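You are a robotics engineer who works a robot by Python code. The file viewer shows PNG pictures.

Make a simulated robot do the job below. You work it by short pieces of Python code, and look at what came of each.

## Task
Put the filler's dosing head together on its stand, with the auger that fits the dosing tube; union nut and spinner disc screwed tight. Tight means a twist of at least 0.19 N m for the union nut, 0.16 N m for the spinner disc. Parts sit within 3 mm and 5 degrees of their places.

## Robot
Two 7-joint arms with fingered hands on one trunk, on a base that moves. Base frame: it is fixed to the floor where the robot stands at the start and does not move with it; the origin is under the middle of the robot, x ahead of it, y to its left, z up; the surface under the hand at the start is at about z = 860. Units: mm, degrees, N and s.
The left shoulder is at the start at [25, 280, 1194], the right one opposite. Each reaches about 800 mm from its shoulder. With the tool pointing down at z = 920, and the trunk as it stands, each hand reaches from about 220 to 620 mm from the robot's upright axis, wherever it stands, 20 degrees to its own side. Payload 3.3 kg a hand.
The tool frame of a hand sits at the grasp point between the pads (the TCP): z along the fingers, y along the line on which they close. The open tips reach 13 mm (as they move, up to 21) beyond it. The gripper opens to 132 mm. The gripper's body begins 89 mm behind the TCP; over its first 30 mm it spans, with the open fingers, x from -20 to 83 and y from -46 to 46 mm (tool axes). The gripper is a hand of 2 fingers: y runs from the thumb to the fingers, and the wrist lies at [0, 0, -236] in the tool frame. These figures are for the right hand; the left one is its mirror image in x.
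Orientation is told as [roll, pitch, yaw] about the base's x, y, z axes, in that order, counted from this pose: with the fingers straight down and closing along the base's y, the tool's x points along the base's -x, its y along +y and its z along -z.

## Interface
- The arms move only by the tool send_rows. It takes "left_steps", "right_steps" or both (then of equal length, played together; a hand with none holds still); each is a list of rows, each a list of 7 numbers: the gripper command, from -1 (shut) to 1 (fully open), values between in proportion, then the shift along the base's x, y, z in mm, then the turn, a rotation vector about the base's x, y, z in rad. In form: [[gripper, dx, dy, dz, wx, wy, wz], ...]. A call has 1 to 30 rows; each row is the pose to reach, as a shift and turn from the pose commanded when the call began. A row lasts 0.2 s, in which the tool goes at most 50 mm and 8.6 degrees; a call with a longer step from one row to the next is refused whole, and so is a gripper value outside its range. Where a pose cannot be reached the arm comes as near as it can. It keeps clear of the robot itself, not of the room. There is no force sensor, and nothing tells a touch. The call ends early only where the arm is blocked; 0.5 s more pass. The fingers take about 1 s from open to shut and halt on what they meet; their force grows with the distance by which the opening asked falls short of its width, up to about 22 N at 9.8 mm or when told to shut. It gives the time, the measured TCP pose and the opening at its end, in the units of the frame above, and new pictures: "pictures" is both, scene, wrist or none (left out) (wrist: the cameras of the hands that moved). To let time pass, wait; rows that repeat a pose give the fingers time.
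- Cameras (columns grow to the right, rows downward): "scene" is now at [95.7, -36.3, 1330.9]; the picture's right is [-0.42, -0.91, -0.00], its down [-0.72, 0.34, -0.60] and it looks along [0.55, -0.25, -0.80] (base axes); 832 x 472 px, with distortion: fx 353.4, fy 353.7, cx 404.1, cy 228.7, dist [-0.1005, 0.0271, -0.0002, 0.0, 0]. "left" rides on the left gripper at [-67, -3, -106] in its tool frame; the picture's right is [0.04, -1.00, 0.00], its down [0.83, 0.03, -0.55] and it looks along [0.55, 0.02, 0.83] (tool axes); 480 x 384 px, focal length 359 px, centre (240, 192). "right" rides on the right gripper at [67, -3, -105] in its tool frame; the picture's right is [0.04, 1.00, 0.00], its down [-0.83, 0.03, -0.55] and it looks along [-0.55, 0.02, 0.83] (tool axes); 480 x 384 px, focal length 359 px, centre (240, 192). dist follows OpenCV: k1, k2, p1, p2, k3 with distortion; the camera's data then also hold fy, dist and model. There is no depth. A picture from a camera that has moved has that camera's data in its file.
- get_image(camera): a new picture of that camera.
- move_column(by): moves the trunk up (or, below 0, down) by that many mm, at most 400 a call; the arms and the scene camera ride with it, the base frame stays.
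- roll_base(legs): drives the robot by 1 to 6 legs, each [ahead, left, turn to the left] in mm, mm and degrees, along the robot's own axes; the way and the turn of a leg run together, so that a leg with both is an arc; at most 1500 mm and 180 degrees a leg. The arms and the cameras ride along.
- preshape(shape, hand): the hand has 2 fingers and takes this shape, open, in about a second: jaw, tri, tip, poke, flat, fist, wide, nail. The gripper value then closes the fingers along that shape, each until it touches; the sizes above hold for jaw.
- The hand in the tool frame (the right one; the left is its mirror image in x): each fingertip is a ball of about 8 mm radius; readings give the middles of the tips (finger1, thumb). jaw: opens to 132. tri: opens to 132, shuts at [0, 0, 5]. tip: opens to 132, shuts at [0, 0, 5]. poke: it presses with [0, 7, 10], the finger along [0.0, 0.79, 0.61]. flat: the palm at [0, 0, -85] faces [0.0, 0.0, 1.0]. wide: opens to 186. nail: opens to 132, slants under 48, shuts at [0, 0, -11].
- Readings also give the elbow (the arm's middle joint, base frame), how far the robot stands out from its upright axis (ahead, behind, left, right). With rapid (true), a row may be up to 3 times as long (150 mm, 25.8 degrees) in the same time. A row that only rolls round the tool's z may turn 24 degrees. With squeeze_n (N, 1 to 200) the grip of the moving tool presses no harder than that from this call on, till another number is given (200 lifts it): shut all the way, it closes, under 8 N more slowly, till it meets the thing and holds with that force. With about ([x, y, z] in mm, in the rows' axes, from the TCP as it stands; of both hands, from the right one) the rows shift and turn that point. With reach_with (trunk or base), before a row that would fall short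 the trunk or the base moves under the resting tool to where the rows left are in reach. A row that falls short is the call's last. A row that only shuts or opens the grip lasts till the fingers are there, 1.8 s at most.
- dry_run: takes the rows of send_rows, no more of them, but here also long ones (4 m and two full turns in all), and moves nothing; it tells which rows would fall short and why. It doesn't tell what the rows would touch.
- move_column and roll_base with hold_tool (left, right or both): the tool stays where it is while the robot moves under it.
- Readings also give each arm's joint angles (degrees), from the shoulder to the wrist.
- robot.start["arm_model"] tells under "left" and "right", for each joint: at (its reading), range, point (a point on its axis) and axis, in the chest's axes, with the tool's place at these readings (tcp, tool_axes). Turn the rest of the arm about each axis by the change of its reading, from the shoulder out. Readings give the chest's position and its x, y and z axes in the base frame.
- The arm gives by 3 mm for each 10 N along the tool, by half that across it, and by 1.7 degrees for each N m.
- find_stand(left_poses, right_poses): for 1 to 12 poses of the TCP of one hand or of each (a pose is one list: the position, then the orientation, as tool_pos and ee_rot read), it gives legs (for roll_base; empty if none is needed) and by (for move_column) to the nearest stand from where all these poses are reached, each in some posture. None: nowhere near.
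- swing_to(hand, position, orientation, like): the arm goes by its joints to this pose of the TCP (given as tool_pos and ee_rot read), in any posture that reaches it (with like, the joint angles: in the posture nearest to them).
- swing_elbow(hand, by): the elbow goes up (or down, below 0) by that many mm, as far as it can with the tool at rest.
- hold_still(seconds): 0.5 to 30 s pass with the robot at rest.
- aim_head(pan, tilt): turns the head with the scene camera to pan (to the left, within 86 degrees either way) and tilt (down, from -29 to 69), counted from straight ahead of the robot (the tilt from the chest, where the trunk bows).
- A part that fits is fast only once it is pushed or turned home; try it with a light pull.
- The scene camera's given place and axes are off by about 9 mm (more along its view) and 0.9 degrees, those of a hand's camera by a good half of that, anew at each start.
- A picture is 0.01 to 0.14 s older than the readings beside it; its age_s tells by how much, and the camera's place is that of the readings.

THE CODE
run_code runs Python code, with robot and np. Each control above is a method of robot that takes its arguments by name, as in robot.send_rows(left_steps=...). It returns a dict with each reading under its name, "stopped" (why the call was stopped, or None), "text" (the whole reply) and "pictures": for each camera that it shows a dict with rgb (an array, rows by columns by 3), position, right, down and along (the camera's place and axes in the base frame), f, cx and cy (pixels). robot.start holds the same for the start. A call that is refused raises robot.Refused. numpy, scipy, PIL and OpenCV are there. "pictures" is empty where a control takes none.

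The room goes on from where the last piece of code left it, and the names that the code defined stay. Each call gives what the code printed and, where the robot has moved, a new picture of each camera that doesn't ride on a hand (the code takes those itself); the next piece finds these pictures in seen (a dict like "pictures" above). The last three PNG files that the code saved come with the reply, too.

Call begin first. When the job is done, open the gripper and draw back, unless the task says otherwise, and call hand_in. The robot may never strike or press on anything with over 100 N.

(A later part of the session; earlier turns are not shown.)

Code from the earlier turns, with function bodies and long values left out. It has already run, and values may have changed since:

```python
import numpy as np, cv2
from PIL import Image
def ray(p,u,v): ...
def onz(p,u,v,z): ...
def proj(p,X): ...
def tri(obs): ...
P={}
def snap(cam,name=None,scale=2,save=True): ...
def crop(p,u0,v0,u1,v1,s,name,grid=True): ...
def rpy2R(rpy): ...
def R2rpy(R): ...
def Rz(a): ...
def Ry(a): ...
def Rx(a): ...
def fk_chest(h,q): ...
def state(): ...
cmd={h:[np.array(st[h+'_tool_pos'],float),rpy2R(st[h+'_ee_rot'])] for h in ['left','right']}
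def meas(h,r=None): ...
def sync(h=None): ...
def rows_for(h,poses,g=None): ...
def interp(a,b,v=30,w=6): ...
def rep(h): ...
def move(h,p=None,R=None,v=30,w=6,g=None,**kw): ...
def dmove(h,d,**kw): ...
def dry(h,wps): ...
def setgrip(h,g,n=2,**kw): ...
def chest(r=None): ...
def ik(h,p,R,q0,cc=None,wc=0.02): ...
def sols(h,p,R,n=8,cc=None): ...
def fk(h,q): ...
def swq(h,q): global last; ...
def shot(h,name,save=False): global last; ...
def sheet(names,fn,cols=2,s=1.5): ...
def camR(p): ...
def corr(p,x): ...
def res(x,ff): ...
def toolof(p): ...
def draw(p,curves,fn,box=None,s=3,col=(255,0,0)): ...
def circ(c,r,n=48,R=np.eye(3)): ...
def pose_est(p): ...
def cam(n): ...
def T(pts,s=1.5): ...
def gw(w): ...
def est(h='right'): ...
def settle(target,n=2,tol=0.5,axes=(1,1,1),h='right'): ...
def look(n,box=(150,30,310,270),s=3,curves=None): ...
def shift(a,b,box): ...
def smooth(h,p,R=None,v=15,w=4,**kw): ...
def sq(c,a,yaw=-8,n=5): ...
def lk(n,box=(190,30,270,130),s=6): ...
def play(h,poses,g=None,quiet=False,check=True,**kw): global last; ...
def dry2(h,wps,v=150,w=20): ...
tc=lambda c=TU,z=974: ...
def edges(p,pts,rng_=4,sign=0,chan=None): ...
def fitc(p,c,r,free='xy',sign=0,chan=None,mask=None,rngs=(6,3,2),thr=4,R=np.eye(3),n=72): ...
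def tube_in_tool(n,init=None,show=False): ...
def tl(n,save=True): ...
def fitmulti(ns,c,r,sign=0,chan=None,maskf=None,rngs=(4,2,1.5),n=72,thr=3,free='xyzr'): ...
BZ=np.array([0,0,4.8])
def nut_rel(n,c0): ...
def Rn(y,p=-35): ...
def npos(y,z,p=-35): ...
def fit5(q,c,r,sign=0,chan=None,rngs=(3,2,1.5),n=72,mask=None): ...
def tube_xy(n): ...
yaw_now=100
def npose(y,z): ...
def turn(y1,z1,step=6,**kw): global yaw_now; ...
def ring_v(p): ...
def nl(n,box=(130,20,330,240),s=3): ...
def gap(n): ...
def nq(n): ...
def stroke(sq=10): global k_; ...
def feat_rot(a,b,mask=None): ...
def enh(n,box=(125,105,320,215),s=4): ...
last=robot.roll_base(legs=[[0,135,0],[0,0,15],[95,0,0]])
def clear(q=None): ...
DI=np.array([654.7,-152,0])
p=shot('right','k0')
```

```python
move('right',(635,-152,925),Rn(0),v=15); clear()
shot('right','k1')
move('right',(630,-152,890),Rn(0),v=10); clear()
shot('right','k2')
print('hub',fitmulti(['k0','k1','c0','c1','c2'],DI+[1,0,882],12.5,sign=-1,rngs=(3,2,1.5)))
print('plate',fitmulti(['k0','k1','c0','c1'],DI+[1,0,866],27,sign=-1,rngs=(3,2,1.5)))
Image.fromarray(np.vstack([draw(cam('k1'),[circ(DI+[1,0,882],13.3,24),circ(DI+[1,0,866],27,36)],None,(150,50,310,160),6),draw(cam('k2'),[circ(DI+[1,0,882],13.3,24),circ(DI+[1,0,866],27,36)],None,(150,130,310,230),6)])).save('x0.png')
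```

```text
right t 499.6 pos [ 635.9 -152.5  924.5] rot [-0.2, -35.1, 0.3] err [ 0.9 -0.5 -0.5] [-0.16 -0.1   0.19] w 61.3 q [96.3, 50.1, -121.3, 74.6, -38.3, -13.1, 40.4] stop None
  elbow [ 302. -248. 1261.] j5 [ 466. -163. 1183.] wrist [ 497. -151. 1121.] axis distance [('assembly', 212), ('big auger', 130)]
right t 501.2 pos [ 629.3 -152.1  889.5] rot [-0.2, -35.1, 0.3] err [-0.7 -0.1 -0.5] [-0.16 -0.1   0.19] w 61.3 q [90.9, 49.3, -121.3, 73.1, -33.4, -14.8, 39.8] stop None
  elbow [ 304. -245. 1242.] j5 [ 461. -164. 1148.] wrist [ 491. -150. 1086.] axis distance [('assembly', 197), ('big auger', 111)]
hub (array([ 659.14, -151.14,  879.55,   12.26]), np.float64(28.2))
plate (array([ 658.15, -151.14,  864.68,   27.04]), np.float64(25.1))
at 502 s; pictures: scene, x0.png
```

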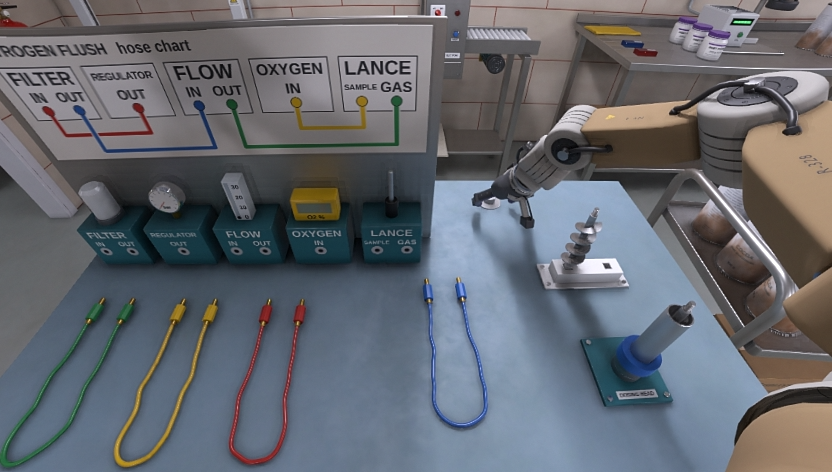

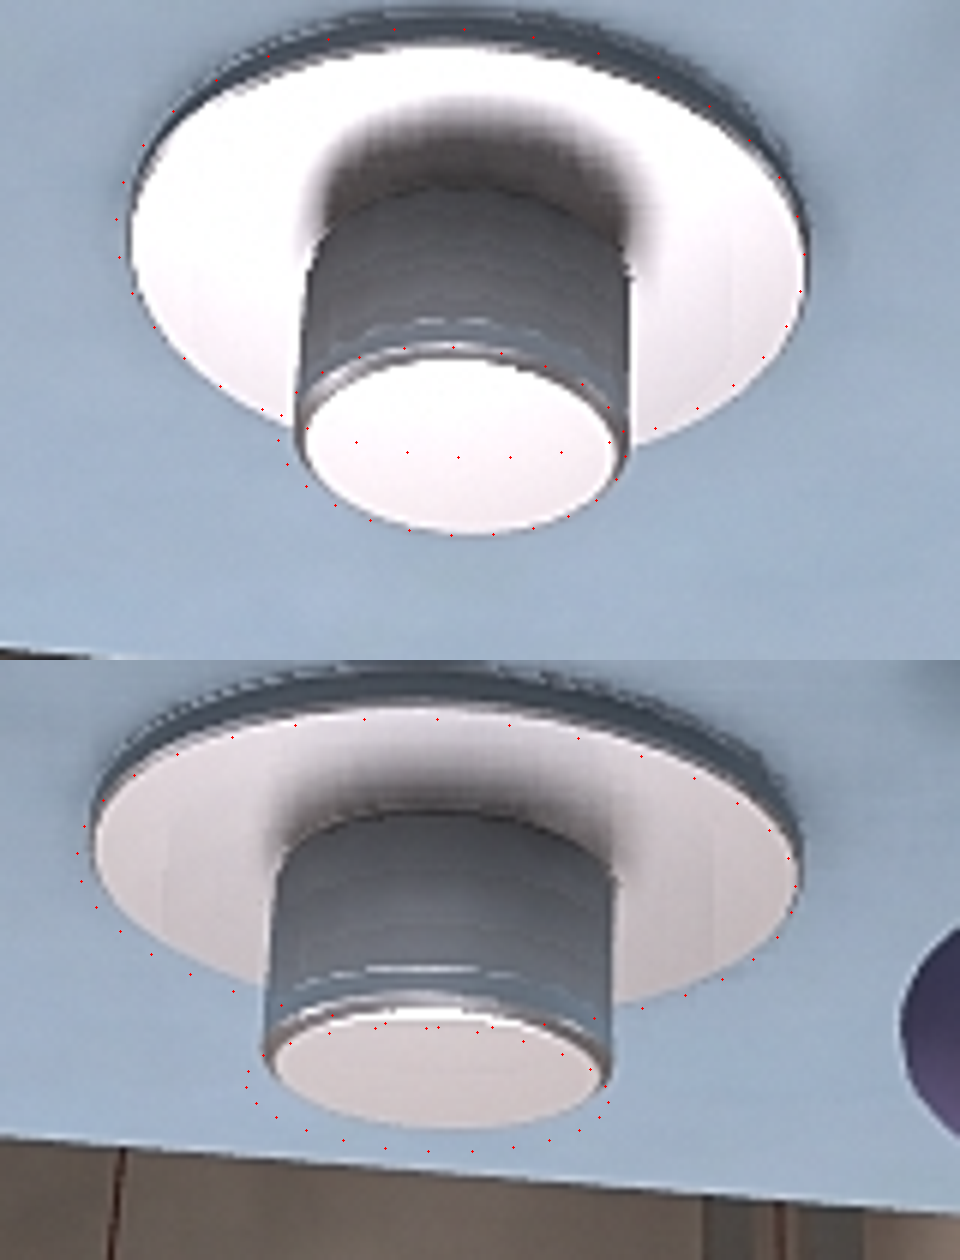

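```python
h_=fitmulti(['k0','k1','k2','n0'],[658.5,-151.2,879.7],12.2,sign=-1,rngs=(3,2,1.5)); print('hub',h_)
pl=fitmulti(['k0','k1','k2'],[658.2,-151.2,864],26.8,sign=-1,rngs=(3,2,1.5)); print('plate',pl)
for n in ['k0','k1','k2']:
    print(n,fitc(cam(n),h_[0][:3],12.2,'xyr',sign=-1,rngs=(3,2,1.5)),fitc(cam(n),pl[0][:3],26.8,'xyr',sign=-1,rngs=(3,2,1.5)))
```

```text
hub (array([ 660.95, -151.35,  878.31,   12.39]), np.float64(23.0))
plate (array([ 661.72, -151.42,  862.31,   27.62]), np.float64(26.2))
k0 (array([ 661.28312587, -151.17614642,  878.31      ,   12.37903565]), 0.19610345482659447, 72) (array([ 661.4335549 , -151.25252912,  862.31      ,   27.57327726]), 0.025064012259548754, 63)
k1 (array([ 662.27334819, -151.40994175,  878.31      ,   12.40410304]), 0.23516058330513814, 72) (array([ 662.33239569, -151.4957389 ,  862.31      ,   27.61598753]), 0.220923511150243, 60)
k2 (array([ 660.95812119, -151.47113331,  878.31      ,   12.39210975]), 0.2385106586760887, 72) (array([ 661.36526852, -151.48028494,  862.31      ,   27.56728956]), 0.21837544919566818, 67)
at 502 s; pictures: none, as the robot has not moved
```

```python
DI=np.array([660.5,-151.4,0])
move('right',(635,-152,915),Rn(0),v=12,quiet=True)
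move('right',DI+Rz(25)@np.array([-20,0,915]),Rn(25),v=12,w=5); clear()
move('right',DI+Rz(50)@np.array([-20,0,915]),Rn(50),v=12,w=5); clear()
shot('right','k3')
h_=fitmulti(['k0','k1','k2','k3'],[660.5,-151.4,878.6],12.35,sign=-1,rngs=(5,3,2,1.5)); print('hub',h_)
print(fitc(cam('k3'),h_[0][:3],12.35,'xyr',sign=-1,rngs=(3,2,1.5)))
draw(cam('k3'),[circ(h_[0][:3],h_[0][3],24),circ(h_[0][:3]-[0,0,16],27.6,36)],'x0',box=(150,80,310,190),s=6)
```

```text
right t 504.0 pos [ 641.2 -160.4  914.9] rot [-0.1, -35.2, 25.3] err [-1.2 -0.5 -0.1] [ 0.01 -0.22  0.24] w 61.4 q [93.2, 53.1, -123.6, 63.4, -26.0, 9.8, 11.7] stop None
  elbow [ 294. -262. 1249.] j5 [ 472. -223. 1165.] wrist [ 515. -216. 1110.] axis distance [('assembly', 201), ('big auger', 117)]
right t 505.9 pos [ 647.5 -166.7  914.1] rot [0.0, -35.2, 50.1] err [-0.1  0.  -0.9] [ 0.15 -0.13  0.1 ] w 61.4 q [84.7, 41.8, -130.3, 28.2, -16.0, 49.0, -6.2] stop None
  elbow [ 316. -214. 1214.] j5 [ 502. -252. 1151.] wrist [ 557. -269. 1110.] axis distance [('assembly', 180), ('big auger', 136)]
hub (array([ 660.25, -151.37,  879.11,   12.34]), np.float64(15.9))
(array([ 660.38103375, -150.88975961,  879.11      ,   12.57346845]), 0.20293244508091302, 36)
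at 506 s; pictures: scene, x0.png
```

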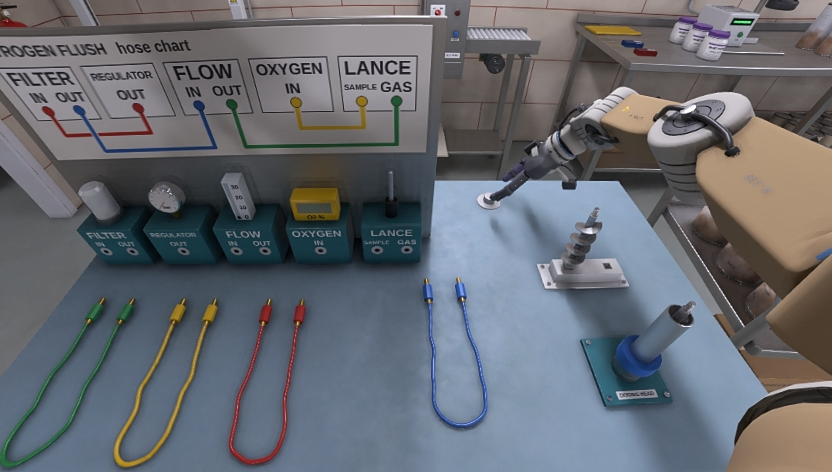

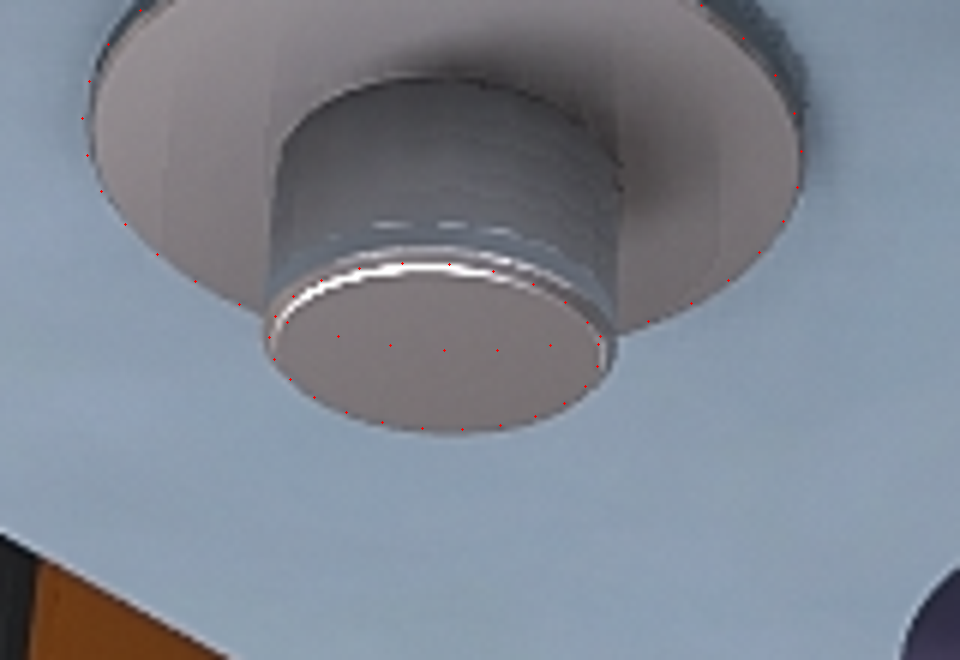

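```python
DI=np.array([660.3,-151.3,0])
move('right',DI+Rz(25)@np.array([-20,0,915]),Rn(25),v=12,w=5,quiet=True)
move('right',DI+[0,0,897]-Rn(5)@BZ,Rn(5),v=10,w=5,g=gw(48)); clear()
def disc_rel(n,c0):
    p=P[n]; q=cam(p); pe,Re=pose_est(p); b=pe+Re@BZ
    x,e,k=fitc(q,c0,12.35,'xyz',sign=-1,rngs=(5,3,2,1.5))
    x2,e2,k2=fitc(q,x[:3]-[0,0,16],27.45,'xyz',sign=-1,rngs=(4,2,1.5))
    print(n,'hub',x[:3].round(1),round(e,2),k,'plate',x2[:3].round(1),round(e2,2),k2,'ball',b.round(1),'rel',(x[:3]-b).round(1),(x2[:3]-b).round(1))
    return x[:3],x2[:3],b
shot('right','k4'); a,b_,ball=disc_rel('k4',DI+[0,0,879.1])
draw(cam('k4'),[circ(a,12.35,24),circ(b_,27.45,36)],'x0',box=(120,80,330,240),s=5)
```

```text
right t 510.0 pos [ 656.3 -151.6  901.5] rot [0.2, -35.0, 5.0] err [-1.3 -0.1  0.6] [0.16 0.01 0.11] w 47.8 q [86.3, 48.2, -110.2, 62.4, -36.1, -8.0, 26.5] stop None
  elbow [ 307. -239. 1227.] j5 [ 483. -176. 1156.] wrist [ 519. -164. 1096.] axis distance [('assembly', 185), ('big auger', 127)]
k4 hub [ 661.4 -150.8  878.3] 0.25 72 plate [ 661.5 -150.8  862.5] 0.23 60 ball [ 659.7 -150.4  897.4] rel [  1.8  -0.4 -19.1] [  1.8  -0.4 -34.9]
at 510 s; pictures: scene, x0.png
```

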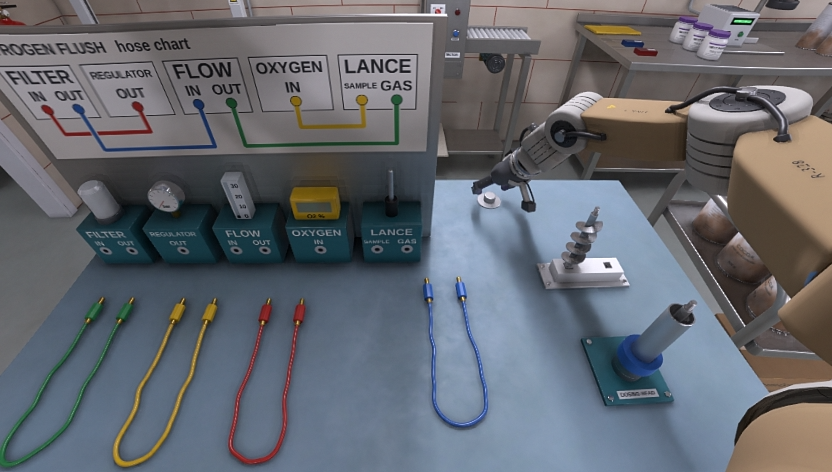

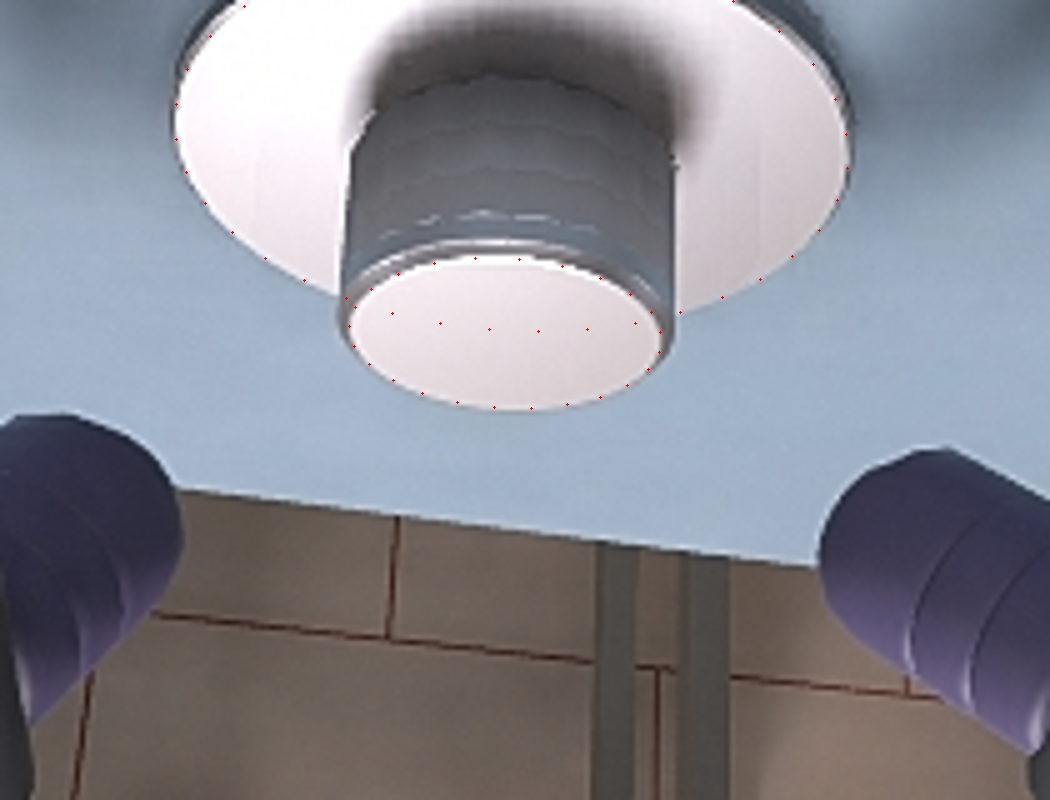

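```python
dmove('right',(1.4,-0.4,0),quiet=True); dmove('right',(0,0,-23.6),v=5,quiet=True); clear()
shot('right','k5'); a,b_,ball=disc_rel('k5',a)
draw(cam('k5'),[circ(a,12.35,24),circ(b_,27.45,36)],'x0',box=(120,110,330,250),s=5)
```

```text
elbow [ 310. -231. 1212.] j5 [ 484. -175. 1132.] wrist [ 521. -164. 1072.] axis distance [('assembly', 174), ('big auger', 116)]
k5 hub [ 661.2 -151.2  878.5] 0.25 72 plate [ 661.3 -151.2  862.6] 0.21 57 ball [ 661.  -150.9  873.7] rel [ 0.2 -0.4  4.8] [  0.3  -0.4 -11.1]
at 513 s; pictures: scene, x0.png
```

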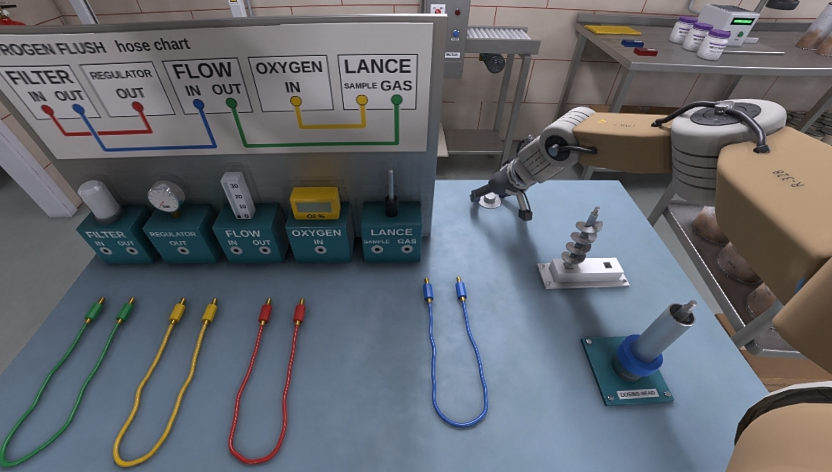

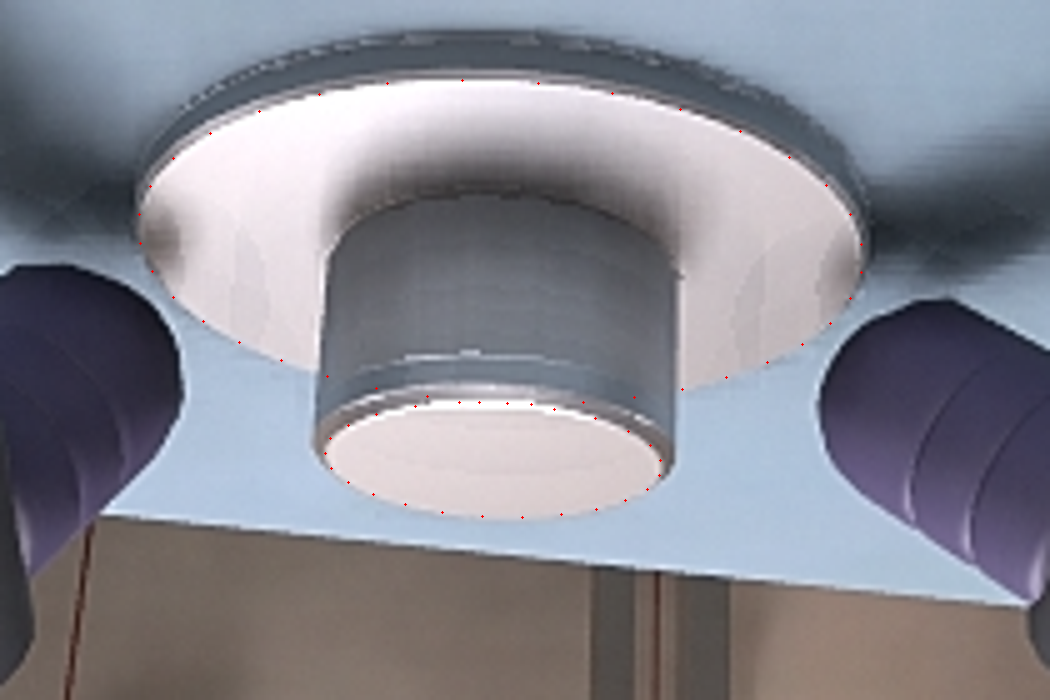

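```python
dmove('right',(0,-0.3,-1.2),quiet=True)
setgrip('right',gw(34),n=3,quiet=True,squeeze_n=7)
setgrip('right',-1,n=3,quiet=True,squeeze_n=7)
setgrip('right',-1,n=2,squeeze_n=8)
shot('right','k6'); a,b_,ball=disc_rel('k6',a)
dmove('right',(0,0,12),v=3); shot('right','k7'); a,b_,ball=disc_rel('k7',a+[0,0,12])
print(fit5(cam('k7'),b_,27.45,-1))
Image.fromarray(np.vstack([draw(cam(n),[],None,(120,110,330,240),4) for n in ['k6','k7']])).save('x0.png')
```

```text
right t 515.8 pos [ 659.2 -151.1  876.9] rot [0.3, -35.1, 5.1] err [0.2 1.1 0.8] [ 0.25 -0.08  0.27] w 36.9 q [82.4, 46.0, -110.1, 57.9, -32.6, -6.8, 25.5] stop None
k6 hub [ 661.3 -151.8  878.7] 0.24 72 plate [ 658.2 -152.3  864.8] 0.38 50 ball [ 661.7 -150.3  873.1] rel [-0.4 -1.5  5.6] [-3.5 -2.1 -8.3]
right t 517.4 pos [ 658.9 -152.7  886.5] rot [0.3, -35.1, 5.1] err [-0.1 -0.5 -1.6] [ 0.25 -0.08  0.27] w 36.5 q [83.9, 47.1, -109.7, 59.8, -34.2, -7.4, 25.6] stop None
k7 hub [ 652.7 -153.8  891.6] 0.72 64 plate [ 656.4 -154.2  874.8] 0.56 41 ball [ 661.5 -152.4  883.2] rel [-8.9 -1.4  8.4] [-5.2 -1.8 -8.5]
(array([ 6.60639890e+02, -1.54655777e+02,  8.72298913e+02, -9.53277524e-01,
       -5.38802440e-01]), 0.32323173722430065)
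at 518 s; pictures: scene, x0.png
```

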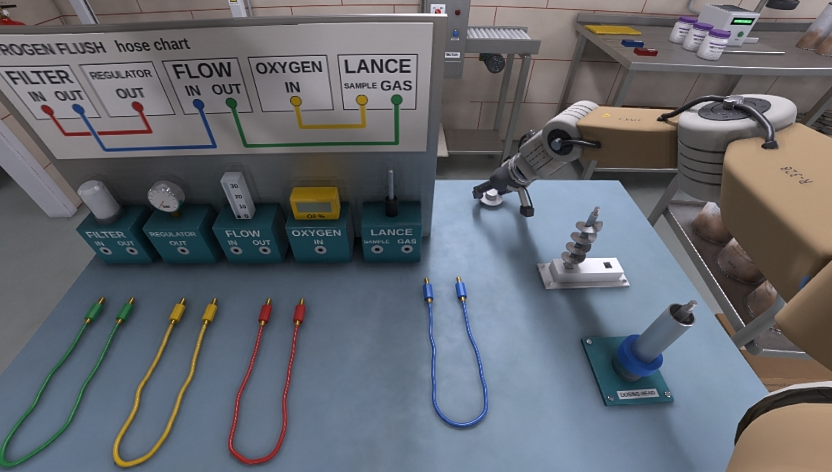

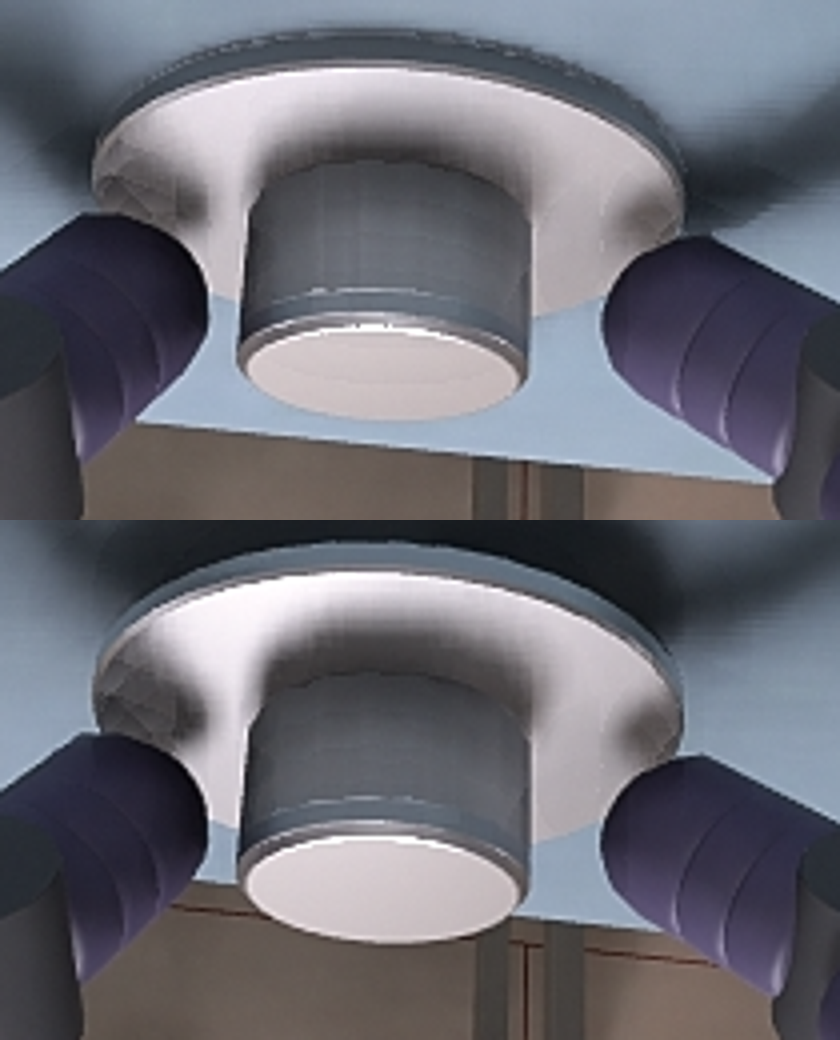

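```python
dmove('right',(0,0,-11.5),v=2,quiet=True)
setgrip('right',gw(50),n=3,quiet=True)
dmove('right',(0,0,4),v=2,quiet=True)
shot('right','k8'); a,b_,ball=disc_rel('k8',DI+[1,0,878.6])
setgrip('right',gw(31),n=4,quiet=True)
shot('right','k9'); a,b_,ball=disc_rel('k9',a); print(last['right_gripper_width'],last['right_fingertips'])
Image.fromarray(np.vstack([draw(cam(n),[],None,(120,105,330,235),4) for n in ['k8','k9']])).save('x0.png')
```

```text
k8 hub [ 660.5 -153.7  878.2] 0.25 72 plate [ 660.8 -153.7  862.3] 0.24 68 ball [ 661.5 -152.   876.4] rel [-1.  -1.8  1.8] [ -0.7  -1.8 -14.2]
k9 hub [ 660.2 -153.   878.4] 0.25 72 plate [ 660.7 -153.   862.3] 0.8 63 ball [ 661.5 -151.8  876.4] rel [-1.4 -1.2  1.9] [ -0.8  -1.2 -14.2]
30.3 [[0.1, 22.5, 5.0], [0.3, -24.3, 4.6]]
at 524 s; pictures: scene, x0.png
```

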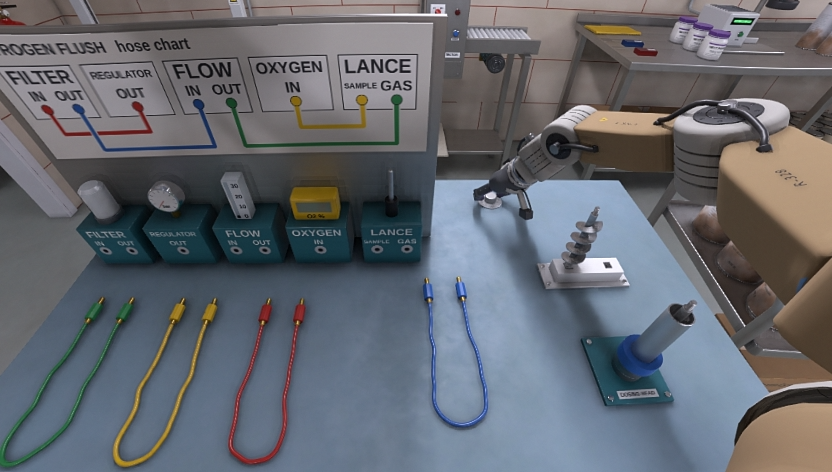

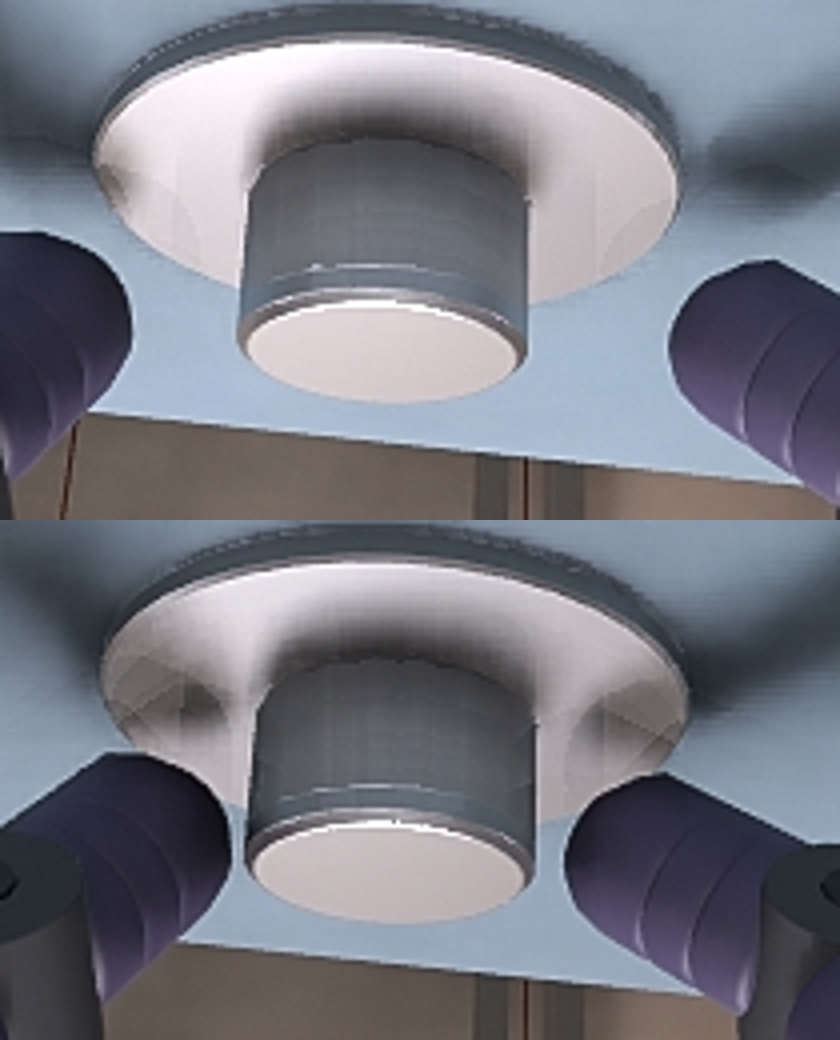

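```python
dmove('right',(-0.9,-0.9,-2.3),v=1.2,quiet=True)
shot('right','k10'); a,b_,ball=disc_rel('k10',a)
setgrip('right',-1,n=3,quiet=True,squeeze_n=7)
setgrip('right',-1,n=2,squeeze_n=8)
shot('right','k11'); a,b_,ball=disc_rel('k11',a); print(last['right_fingertips'])
Image.fromarray(np.vstack([draw(cam(n),[],None,(120,105,330,235),4) for n in ['k10','k11']])).save('x0.png')
```

```text
k10 hub [ 660.4 -152.6  878.3] 0.24 72 plate [ 658.2 -152.8  864. ] 0.34 50 ball [ 660.2 -152.3  874. ] rel [ 0.3 -0.2  4.3] [ -2.   -0.5 -10. ]
right t 527.1 pos [ 657.  -153.1  877.3] rot [0.2, -35.0, 5.1] err [-1.1  0.  -1. ] [0.16 0.01 0.21] w 24.5 q [82.4, 46.7, -109.5, 58.8, -33.0, -7.3, 25.2] stop None
k11 hub [ 660.2 -152.6  878.3] 0.24 72 plate [ 656.4 -153.   864.9] 0.36 43 ball [ 660.2 -152.4  873.9] rel [ 0.  -0.1  4.4] [-3.8 -0.6 -8.9]
[[-0.2, 20.4, 4.0], [-0.4, -19.8, 3.2]]
at 528 s; pictures: scene, x0.png
```

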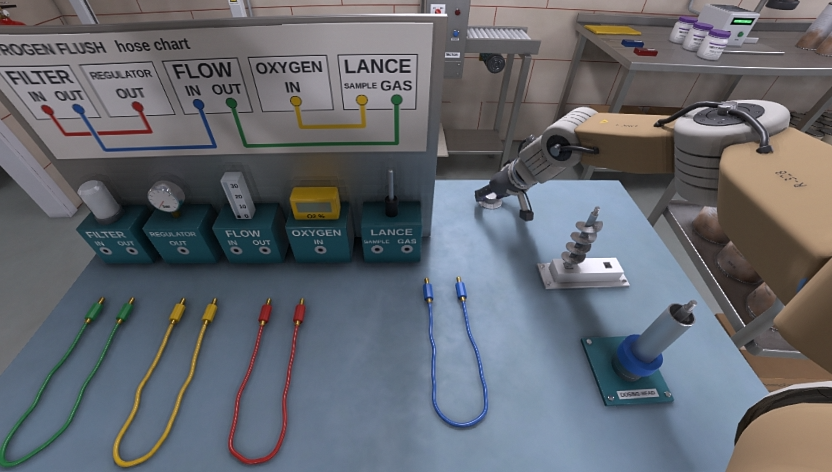

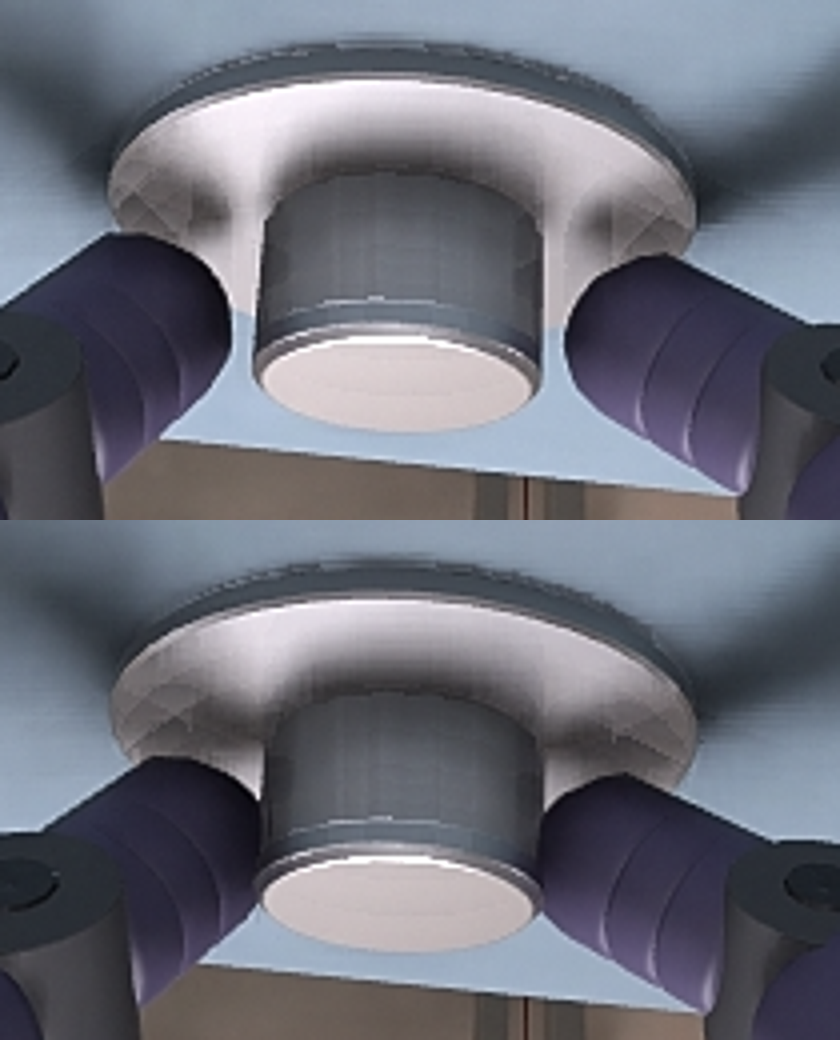

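```python
pe,Re=pose_est(P['k11']); HT=Re.T@(a-pe); print('hub top in tool',HT)
DB1=(182,185,258,216); DB2=(185,112,255,130); DB3=(190,140,250,156)
def dsh(n): return [tuple(map(float,shift('k11',n,b))) for b in (DB1,DB2,DB3)]
dmove('right',(0,0,12),v=3); shot('right','k12'); print(dsh('k12'))
robot.hold_still(seconds=2); shot('right','k13'); print(dsh('k13'),last['right_gripper_width'])
Image.fromarray(np.vstack([draw(cam(n),[],None,(120,105,330,235),4) for n in ['k11','k13']])).save('x0.png')
```

```text
hub top in tool [-2.51908393 -0.13403492  1.19258999]
right t 528.9 pos [ 657.1 -152.4  889.4] rot [0.3, -35.1, 5.1] err [-1.   0.7 -0.9] [ 0.25 -0.08  0.27] w 22.9 q [83.9, 47.6, -109.1, 60.5, -34.7, -7.8, 25.3] stop None
[(-0.41, -0.86, 0.76), (0.39, -8.08, 0.86), (-1.19, -0.24, 0.98)]
[(-0.41, -0.88, 0.76), (0.4, -8.09, 0.86), (-1.19, -0.26, 0.98)] 23.0
at 532 s; pictures: scene, x0.png
```

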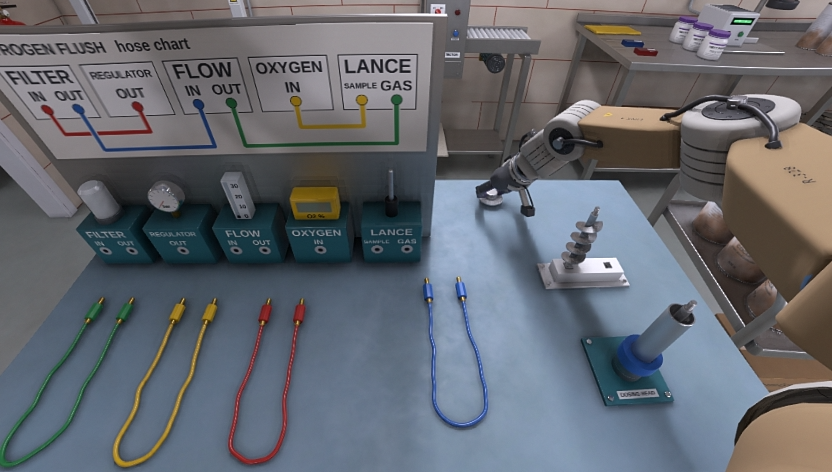

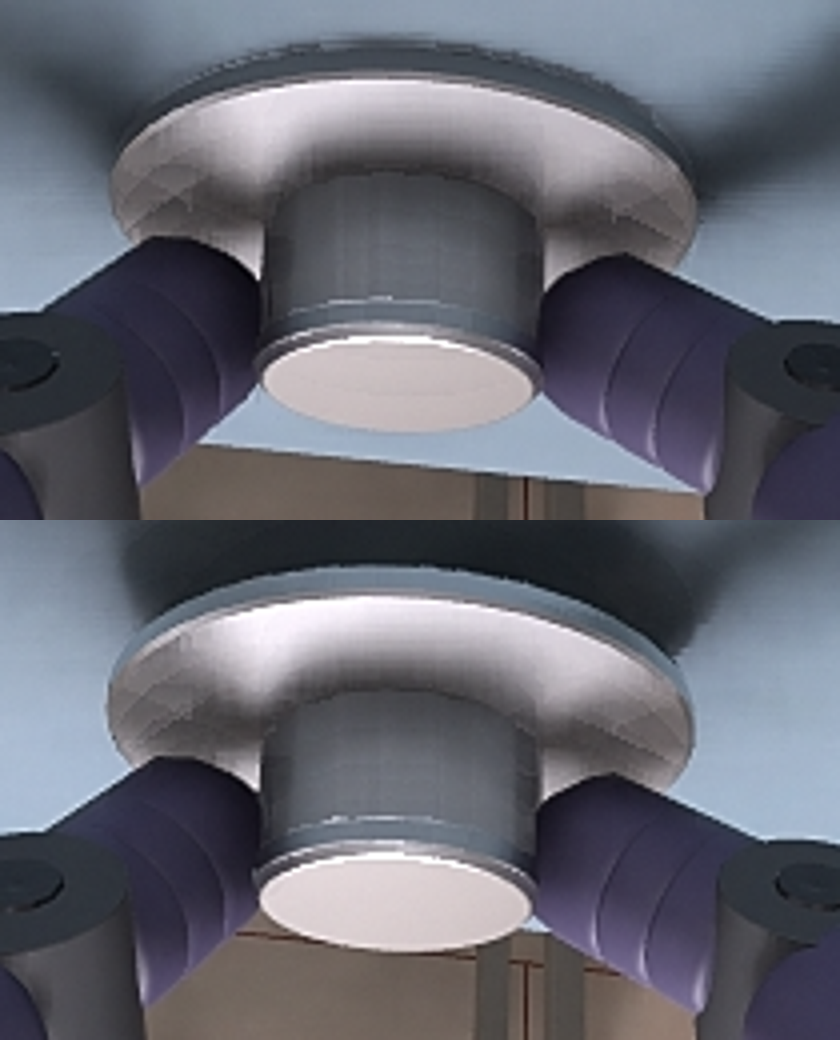

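```python
smooth('right',(640,-152,930),v=15); clear()
smooth('right',(590,-152,1040),v=25); clear()
smooth('right',(470,-160,1170),Rn(20),v=25); clear()
shot('right','k14'); print(dsh('k14'),last['right_gripper_width'])
last=robot.roll_base(legs=[[-95,0,0],[0,0,-15],[0,-135,0]]); sync(); print(last['stopped'],last['robot x, y, heading'],last['chest position']); rep('right')
last=robot.move_column(by=110); sync(); print(last['stopped'],last['chest position']); rep('right'); clear()
shot('right','k15'); print(dsh('k15'),last['right_gripper_width'])
Image.fromarray(np.vstack([draw(cam(n),[],None,(120,105,330,235),4) for n in ['k13','k15']])).save('x0.png')
```

```text
right t 533.1 pos [ 641.  -152.6  930.2] rot [0.3, -35.1, 5.0] err [ 1.  -0.6  0.2] [ 0.25 -0.08  0.17] w 23.0 q [90.7, 53.1, -109.3, 72.2, -40.7, -11.8, 28.5] stop None
  elbow [ 296. -260. 1246.] j5 [ 469. -179. 1186.] wrist [ 502. -163. 1126.] axis distance [('assembly', 199), ('big auger', 131)]
right t 535.2 pos [ 588.8 -151.7 1038.9] rot [-0.1, -35.1, 5.0] err [-1.2  0.3 -1.1] [-0.07 -0.11 -0.06] w 23.0 q [110.3, 62.3, -107.6, 93.7, -62.3, -14.1, 39.1] stop None
  elbow [ 262. -300. 1295.] j5 [ 421. -179. 1297.] wrist [ 450. -163. 1234.] axis distance [('assembly', 233), ('big auger', 152)]
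right t 537.8 pos [ 469.7 -160.5 1169.7] rot [0.1, -35.2, 19.7] err [-0.3 -0.5 -0.3] [ 0.14 -0.16 -0.24] w 23.0 q [146.8, 75.8, -111.4, 116.1, -85.1, 5.9, 36.1] stop None
  elbow [ 182. -352. 1329.] j5 [ 294. -214. 1420.] wrist [ 338. -205. 1365.] axis distance [('assembly', 266), ('big auger', 223)]
[(-1.14, -0.41, 0.82), (4.08, -0.86, 0.63), (10.81, -9.96, 0.9)] 23.0
None [-141.8, 1.0, 0.2] [-134.7, -2.2, 1253.5]
right t 541.7 pos [ 276.7 -446.  1167.9] rot [0.0, -35.2, 4.6] err [0. 0. 0.] [0. 0. 0.] w 23.0 q [146.9, 75.7, -111.6, 115.9, -85.1, 5.9, 35.8] stop None
None [-135.9, -0.5, 1360.5]
right t 543.6 pos [ 276.6 -444.3 1278.6] rot [-0.1, -35.1, 4.7] err [0. 0. 0.] [0. 0. 0.] w 23.0 q [147.9, 75.1, -113.7, 115.4, -84.4, 6.2, 35.7] stop None
  elbow [ -54. -553. 1440.] j5 [  93. -451. 1529.] wrist [ 137. -453. 1474.] axis distance [('assembly', 378), ('big auger', 448)]
[(-0.03, -0.25, 0.73), (12.0, -9.1, 0.66), (-6.2, -4.31, 0.71)] 23.0
at 544 s; pictures: scene, x0.png
```

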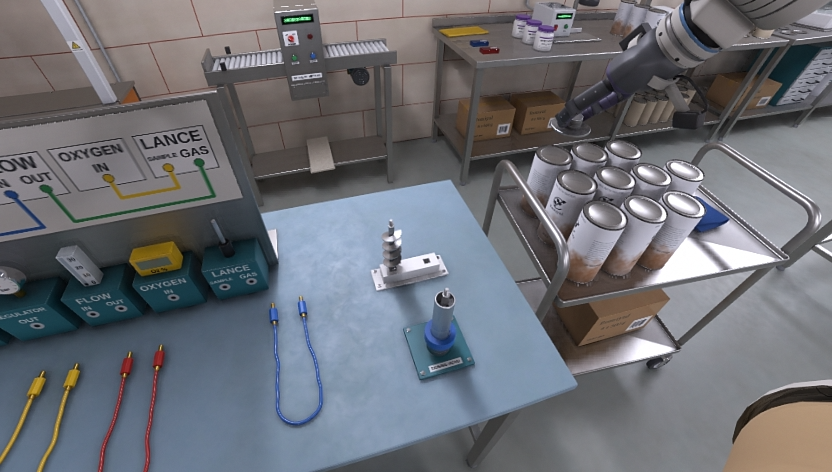

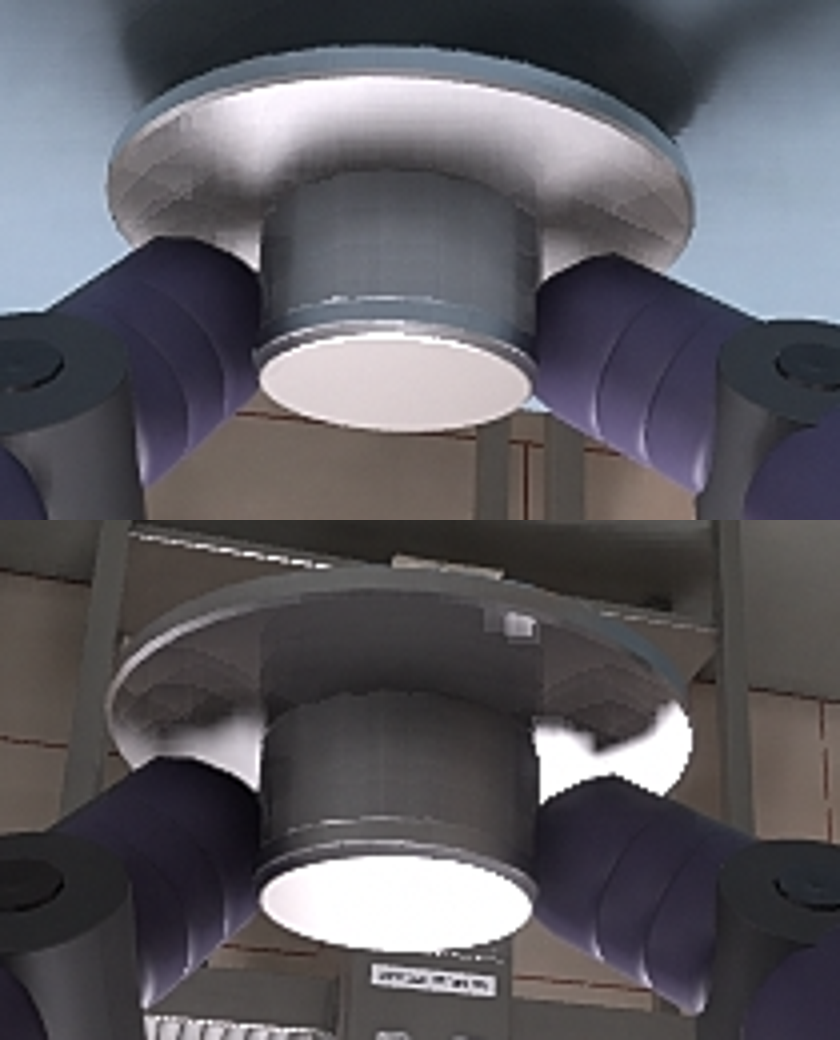

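```python
HT=np.array([-2.5,-0.35,1.2])
DC=np.array([231.0,-235.2,0])
def dpose(y,z,p=-35): return (np.array([DC[0],DC[1],z])-Rn(y,p)@HT,Rn(y,p))
def dturn(y1,z1,step=6,**kw):
    global yaw_now
    z0=(cmd['right'][0]+cmd['right'][1]@HT)[2]; n=max(1,int(np.ceil(abs(y1-yaw_now)/step)))
    r=play('right',[dpose(yaw_now+(y1-yaw_now)*k/n,z0+(z1-z0)*k/n) for k in range(1,n+1)],**kw); yaw_now=y1; return r
dry2('right',[dpose(45,1150),dpose(45,1095),dpose(135,1095),dpose(135,1060),dpose(15,1060)])
smooth('right',*dpose(45,1150),v=25,w=5)
smooth('right',*dpose(45,1092),v=12); yaw_now=45
shot('right','q0')
dturn(130,1092,step=5); shot('right','q1'); clear()
ims=[]
for n in ['q0','q1']:
    pe,Re=pose_est(P[n]); c=pe+Re@HT; print(n,c.round(1))
    ims.append(draw(cam(n),[circ(c,12.35,24),circ([c[0],c[1],1051],3.2,12),circ([c[0],c[1],1036],6,16),circ([c[0],c[1],1024.5],16.7,24)],None,(140,40,310,230),5))
Image.fromarray(np.hstack(ims)).save('x0.png')
```

```text
every row is in reach
right t 548.2 pos [ 229.2 -237.4 1150.6] rot [0.1, -35.2, 44.8] err [ 0.4 -0.5  1.1] [ 0.2  -0.08 -0.14] w 23.1 q [124.1, 66.2, -119.9, 138.1, -49.5, -5.3, 25.6] stop None
right t 550.3 pos [ 228.2 -237.8 1092.9] rot [0.1, -35.0, 45.0] err [-0.6 -0.9  1.4] [0.06 0.06 0.06] w 23.1 q [111.3, 66.2, -122.9, 135.5, -41.0, -15.1, 16.0] stop None
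right t 554.7 pos [ 233.8 -236.3 1093. ] rot [-0.2, -35.1, 130.3] err [1.3 1.2 1.5] [ 0.18 -0.06  0.19] w 23.1 q [108.5, 33.6, -129.1, 80.6, -57.4, 54.1, -79.7] stop None
  elbow [ 132. -420. 1429.] j5 [ 295. -330. 1356.] wrist [ 317. -340. 1289.] axis distance [('assembly', 139), ('big auger', 218)]
q0 [ 230.9 -235.6 1093.3]
q1 [ 231.6 -233.9 1094. ]
at 555 s; pictures: scene, x0.png
```

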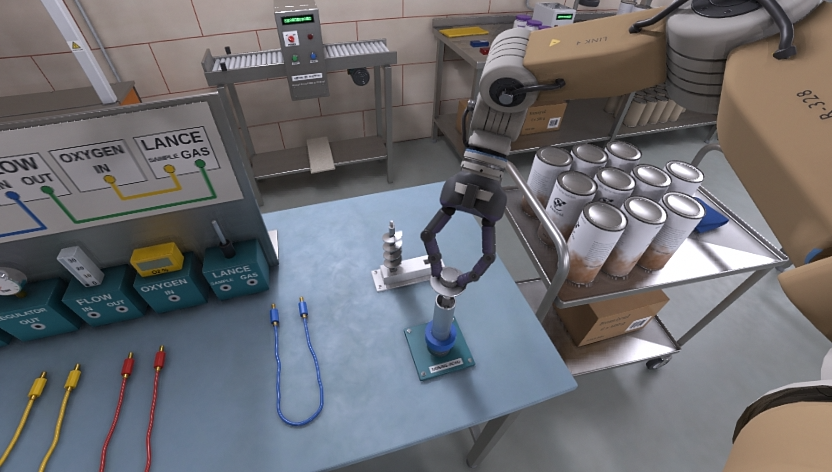

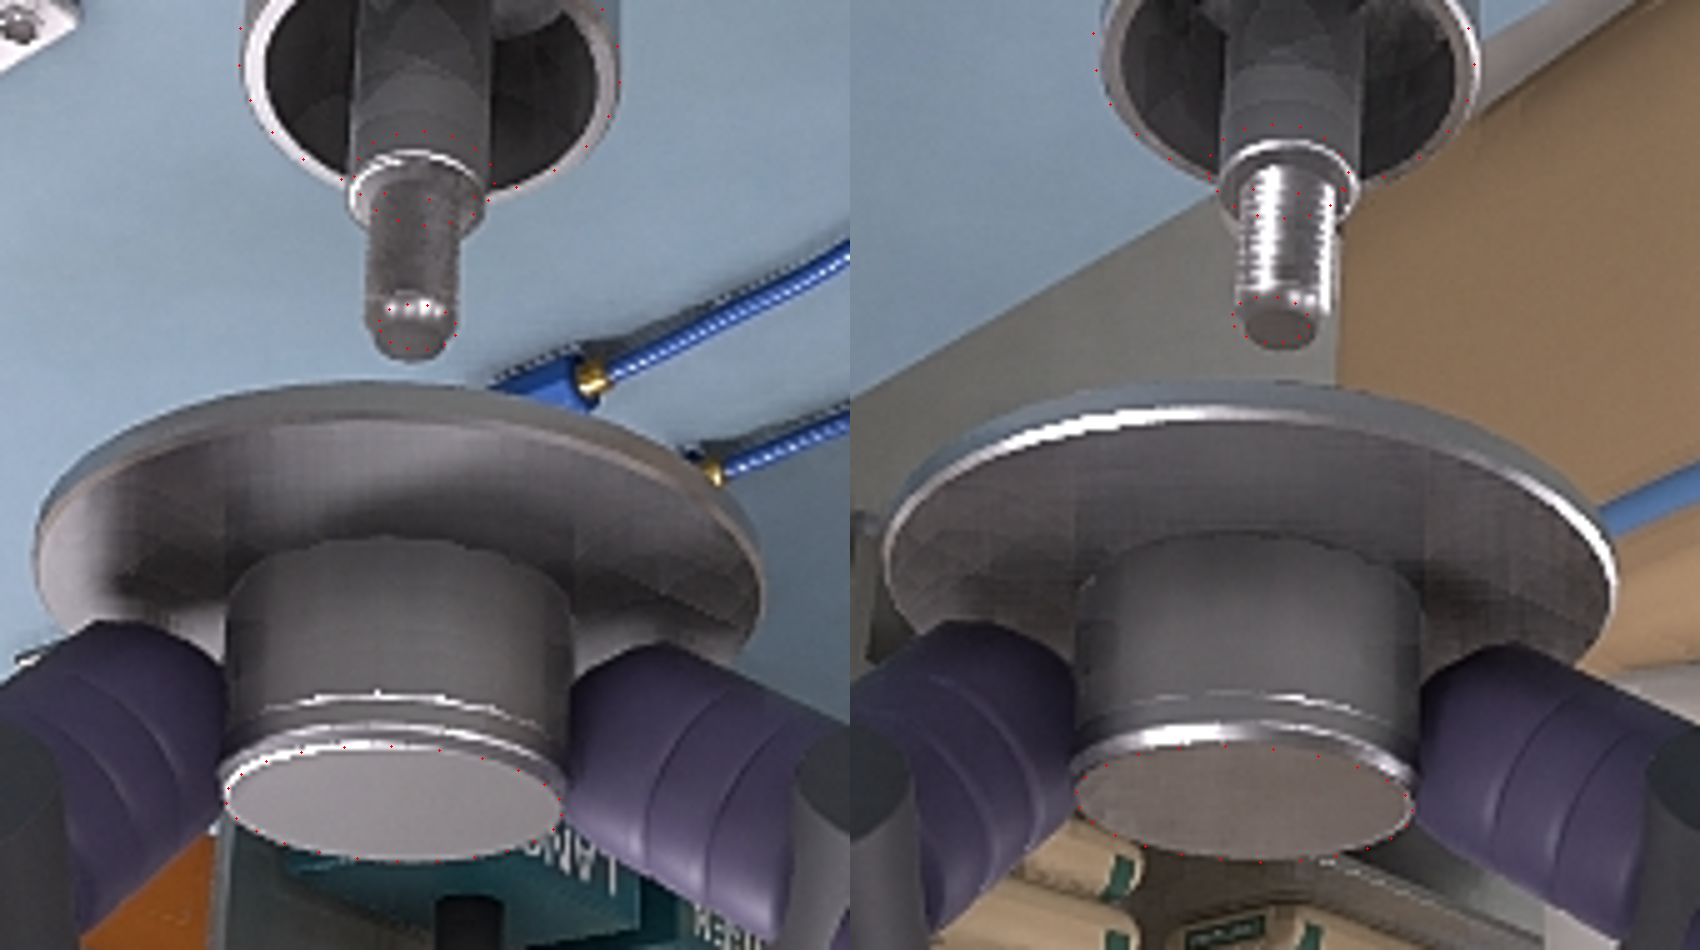

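```python
DC[:2]+=[0,-1.0]
def dl(n,box=(140,40,310,230),s=3):
    p=shot('right',n); pe,Re=pose_est(p); c=pe+Re@HT
    print(n,last['time_s'],'hub top',c.round(1),'cmdz',round((cmd['right'][0]+cmd['right'][1]@HT)[2],1),'yaw',round(R2rpy(Re)[2],2),'w',last['right_gripper_width'],'disc',[tuple(map(float,shift('q1',n,b))) for b in (DB1,(150,118,180,140))])
    return draw(cam(p),[circ([c[0],c[1],1037.5],6,16),circ([c[0],c[1],1025],16.7,24)],None,box,s)
ims=[]
dturn(130,1084,quiet=True); ims.append(dl('q2'))
dmove('right',(0,0,-10),v=3,quiet=True); ims.append(dl('q3'))
prev='q3'
for i in range(4):
    dmove('right',(0,0,-2),v=1,quiet=True); n='q%d'%(4+i); ims.append(dl(n)); 
    sb=shift(prev,n,(185,50,270,95)); print('   tube shift',sb); prev=n
    if sb[1]<2.0: break
while len(ims)%3: ims.append(ims[0]*0)
Image.fromarray(np.vstack([np.hstack(ims[i:i+3]) for i in range(0,len(ims),3)])).save('x0.png')
```

```text
q2 556.2 hub top [ 229.8 -236.4 1083.7] cmdz 1084.0 yaw 130.13 w 23.1 disc [(-0.06, 0.09, 0.97), (0.02, 0.0, 1.0)]
q3 557.8 hub top [ 230.9 -235.4 1075.1] cmdz 1074.0 yaw 130.1 w 23.1 disc [(-0.06, 0.08, 0.95), (0.04, 0.0, 0.97)]
q4 559.0 hub top [ 230.5 -235.4 1072.8] cmdz 1072.0 yaw 130.14 w 23.1 disc [(-0.1, 0.08, 0.94), (0.03, -0.01, 0.96)]
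   tube shift (np.float64(0.01), np.float64(5.58), 0.94)
q5 560.1 hub top [ 230.9 -235.5 1071.2] cmdz 1070.0 yaw 130.09 w 23.1 disc [(-0.08, 0.08, 0.93), (0.01, -0.02, 0.94)]
   tube shift (np.float64(1.98), np.float64(3.92), 0.98)
q6 561.3 hub top [ 231.8 -234.6 1068.6] cmdz 1068.0 yaw 130.04 w 23.1 disc [(-0.08, 0.08, 0.93), (-0.02, -0.03, 0.93)]
   tube shift (np.float64(0.83), np.float64(2.9), 0.98)
q7 562.6 hub top [ 230.9 -235.7 1066.3] cmdz 1066.0 yaw 130.09 w 23.0 disc [(0.03, 0.04, 0.9), (0.12, 0.01, 0.93)]
   tube shift (np.float64(-2.12), np.float64(4.99), 0.99)
at 563 s; pictures: scene, x0.png
```

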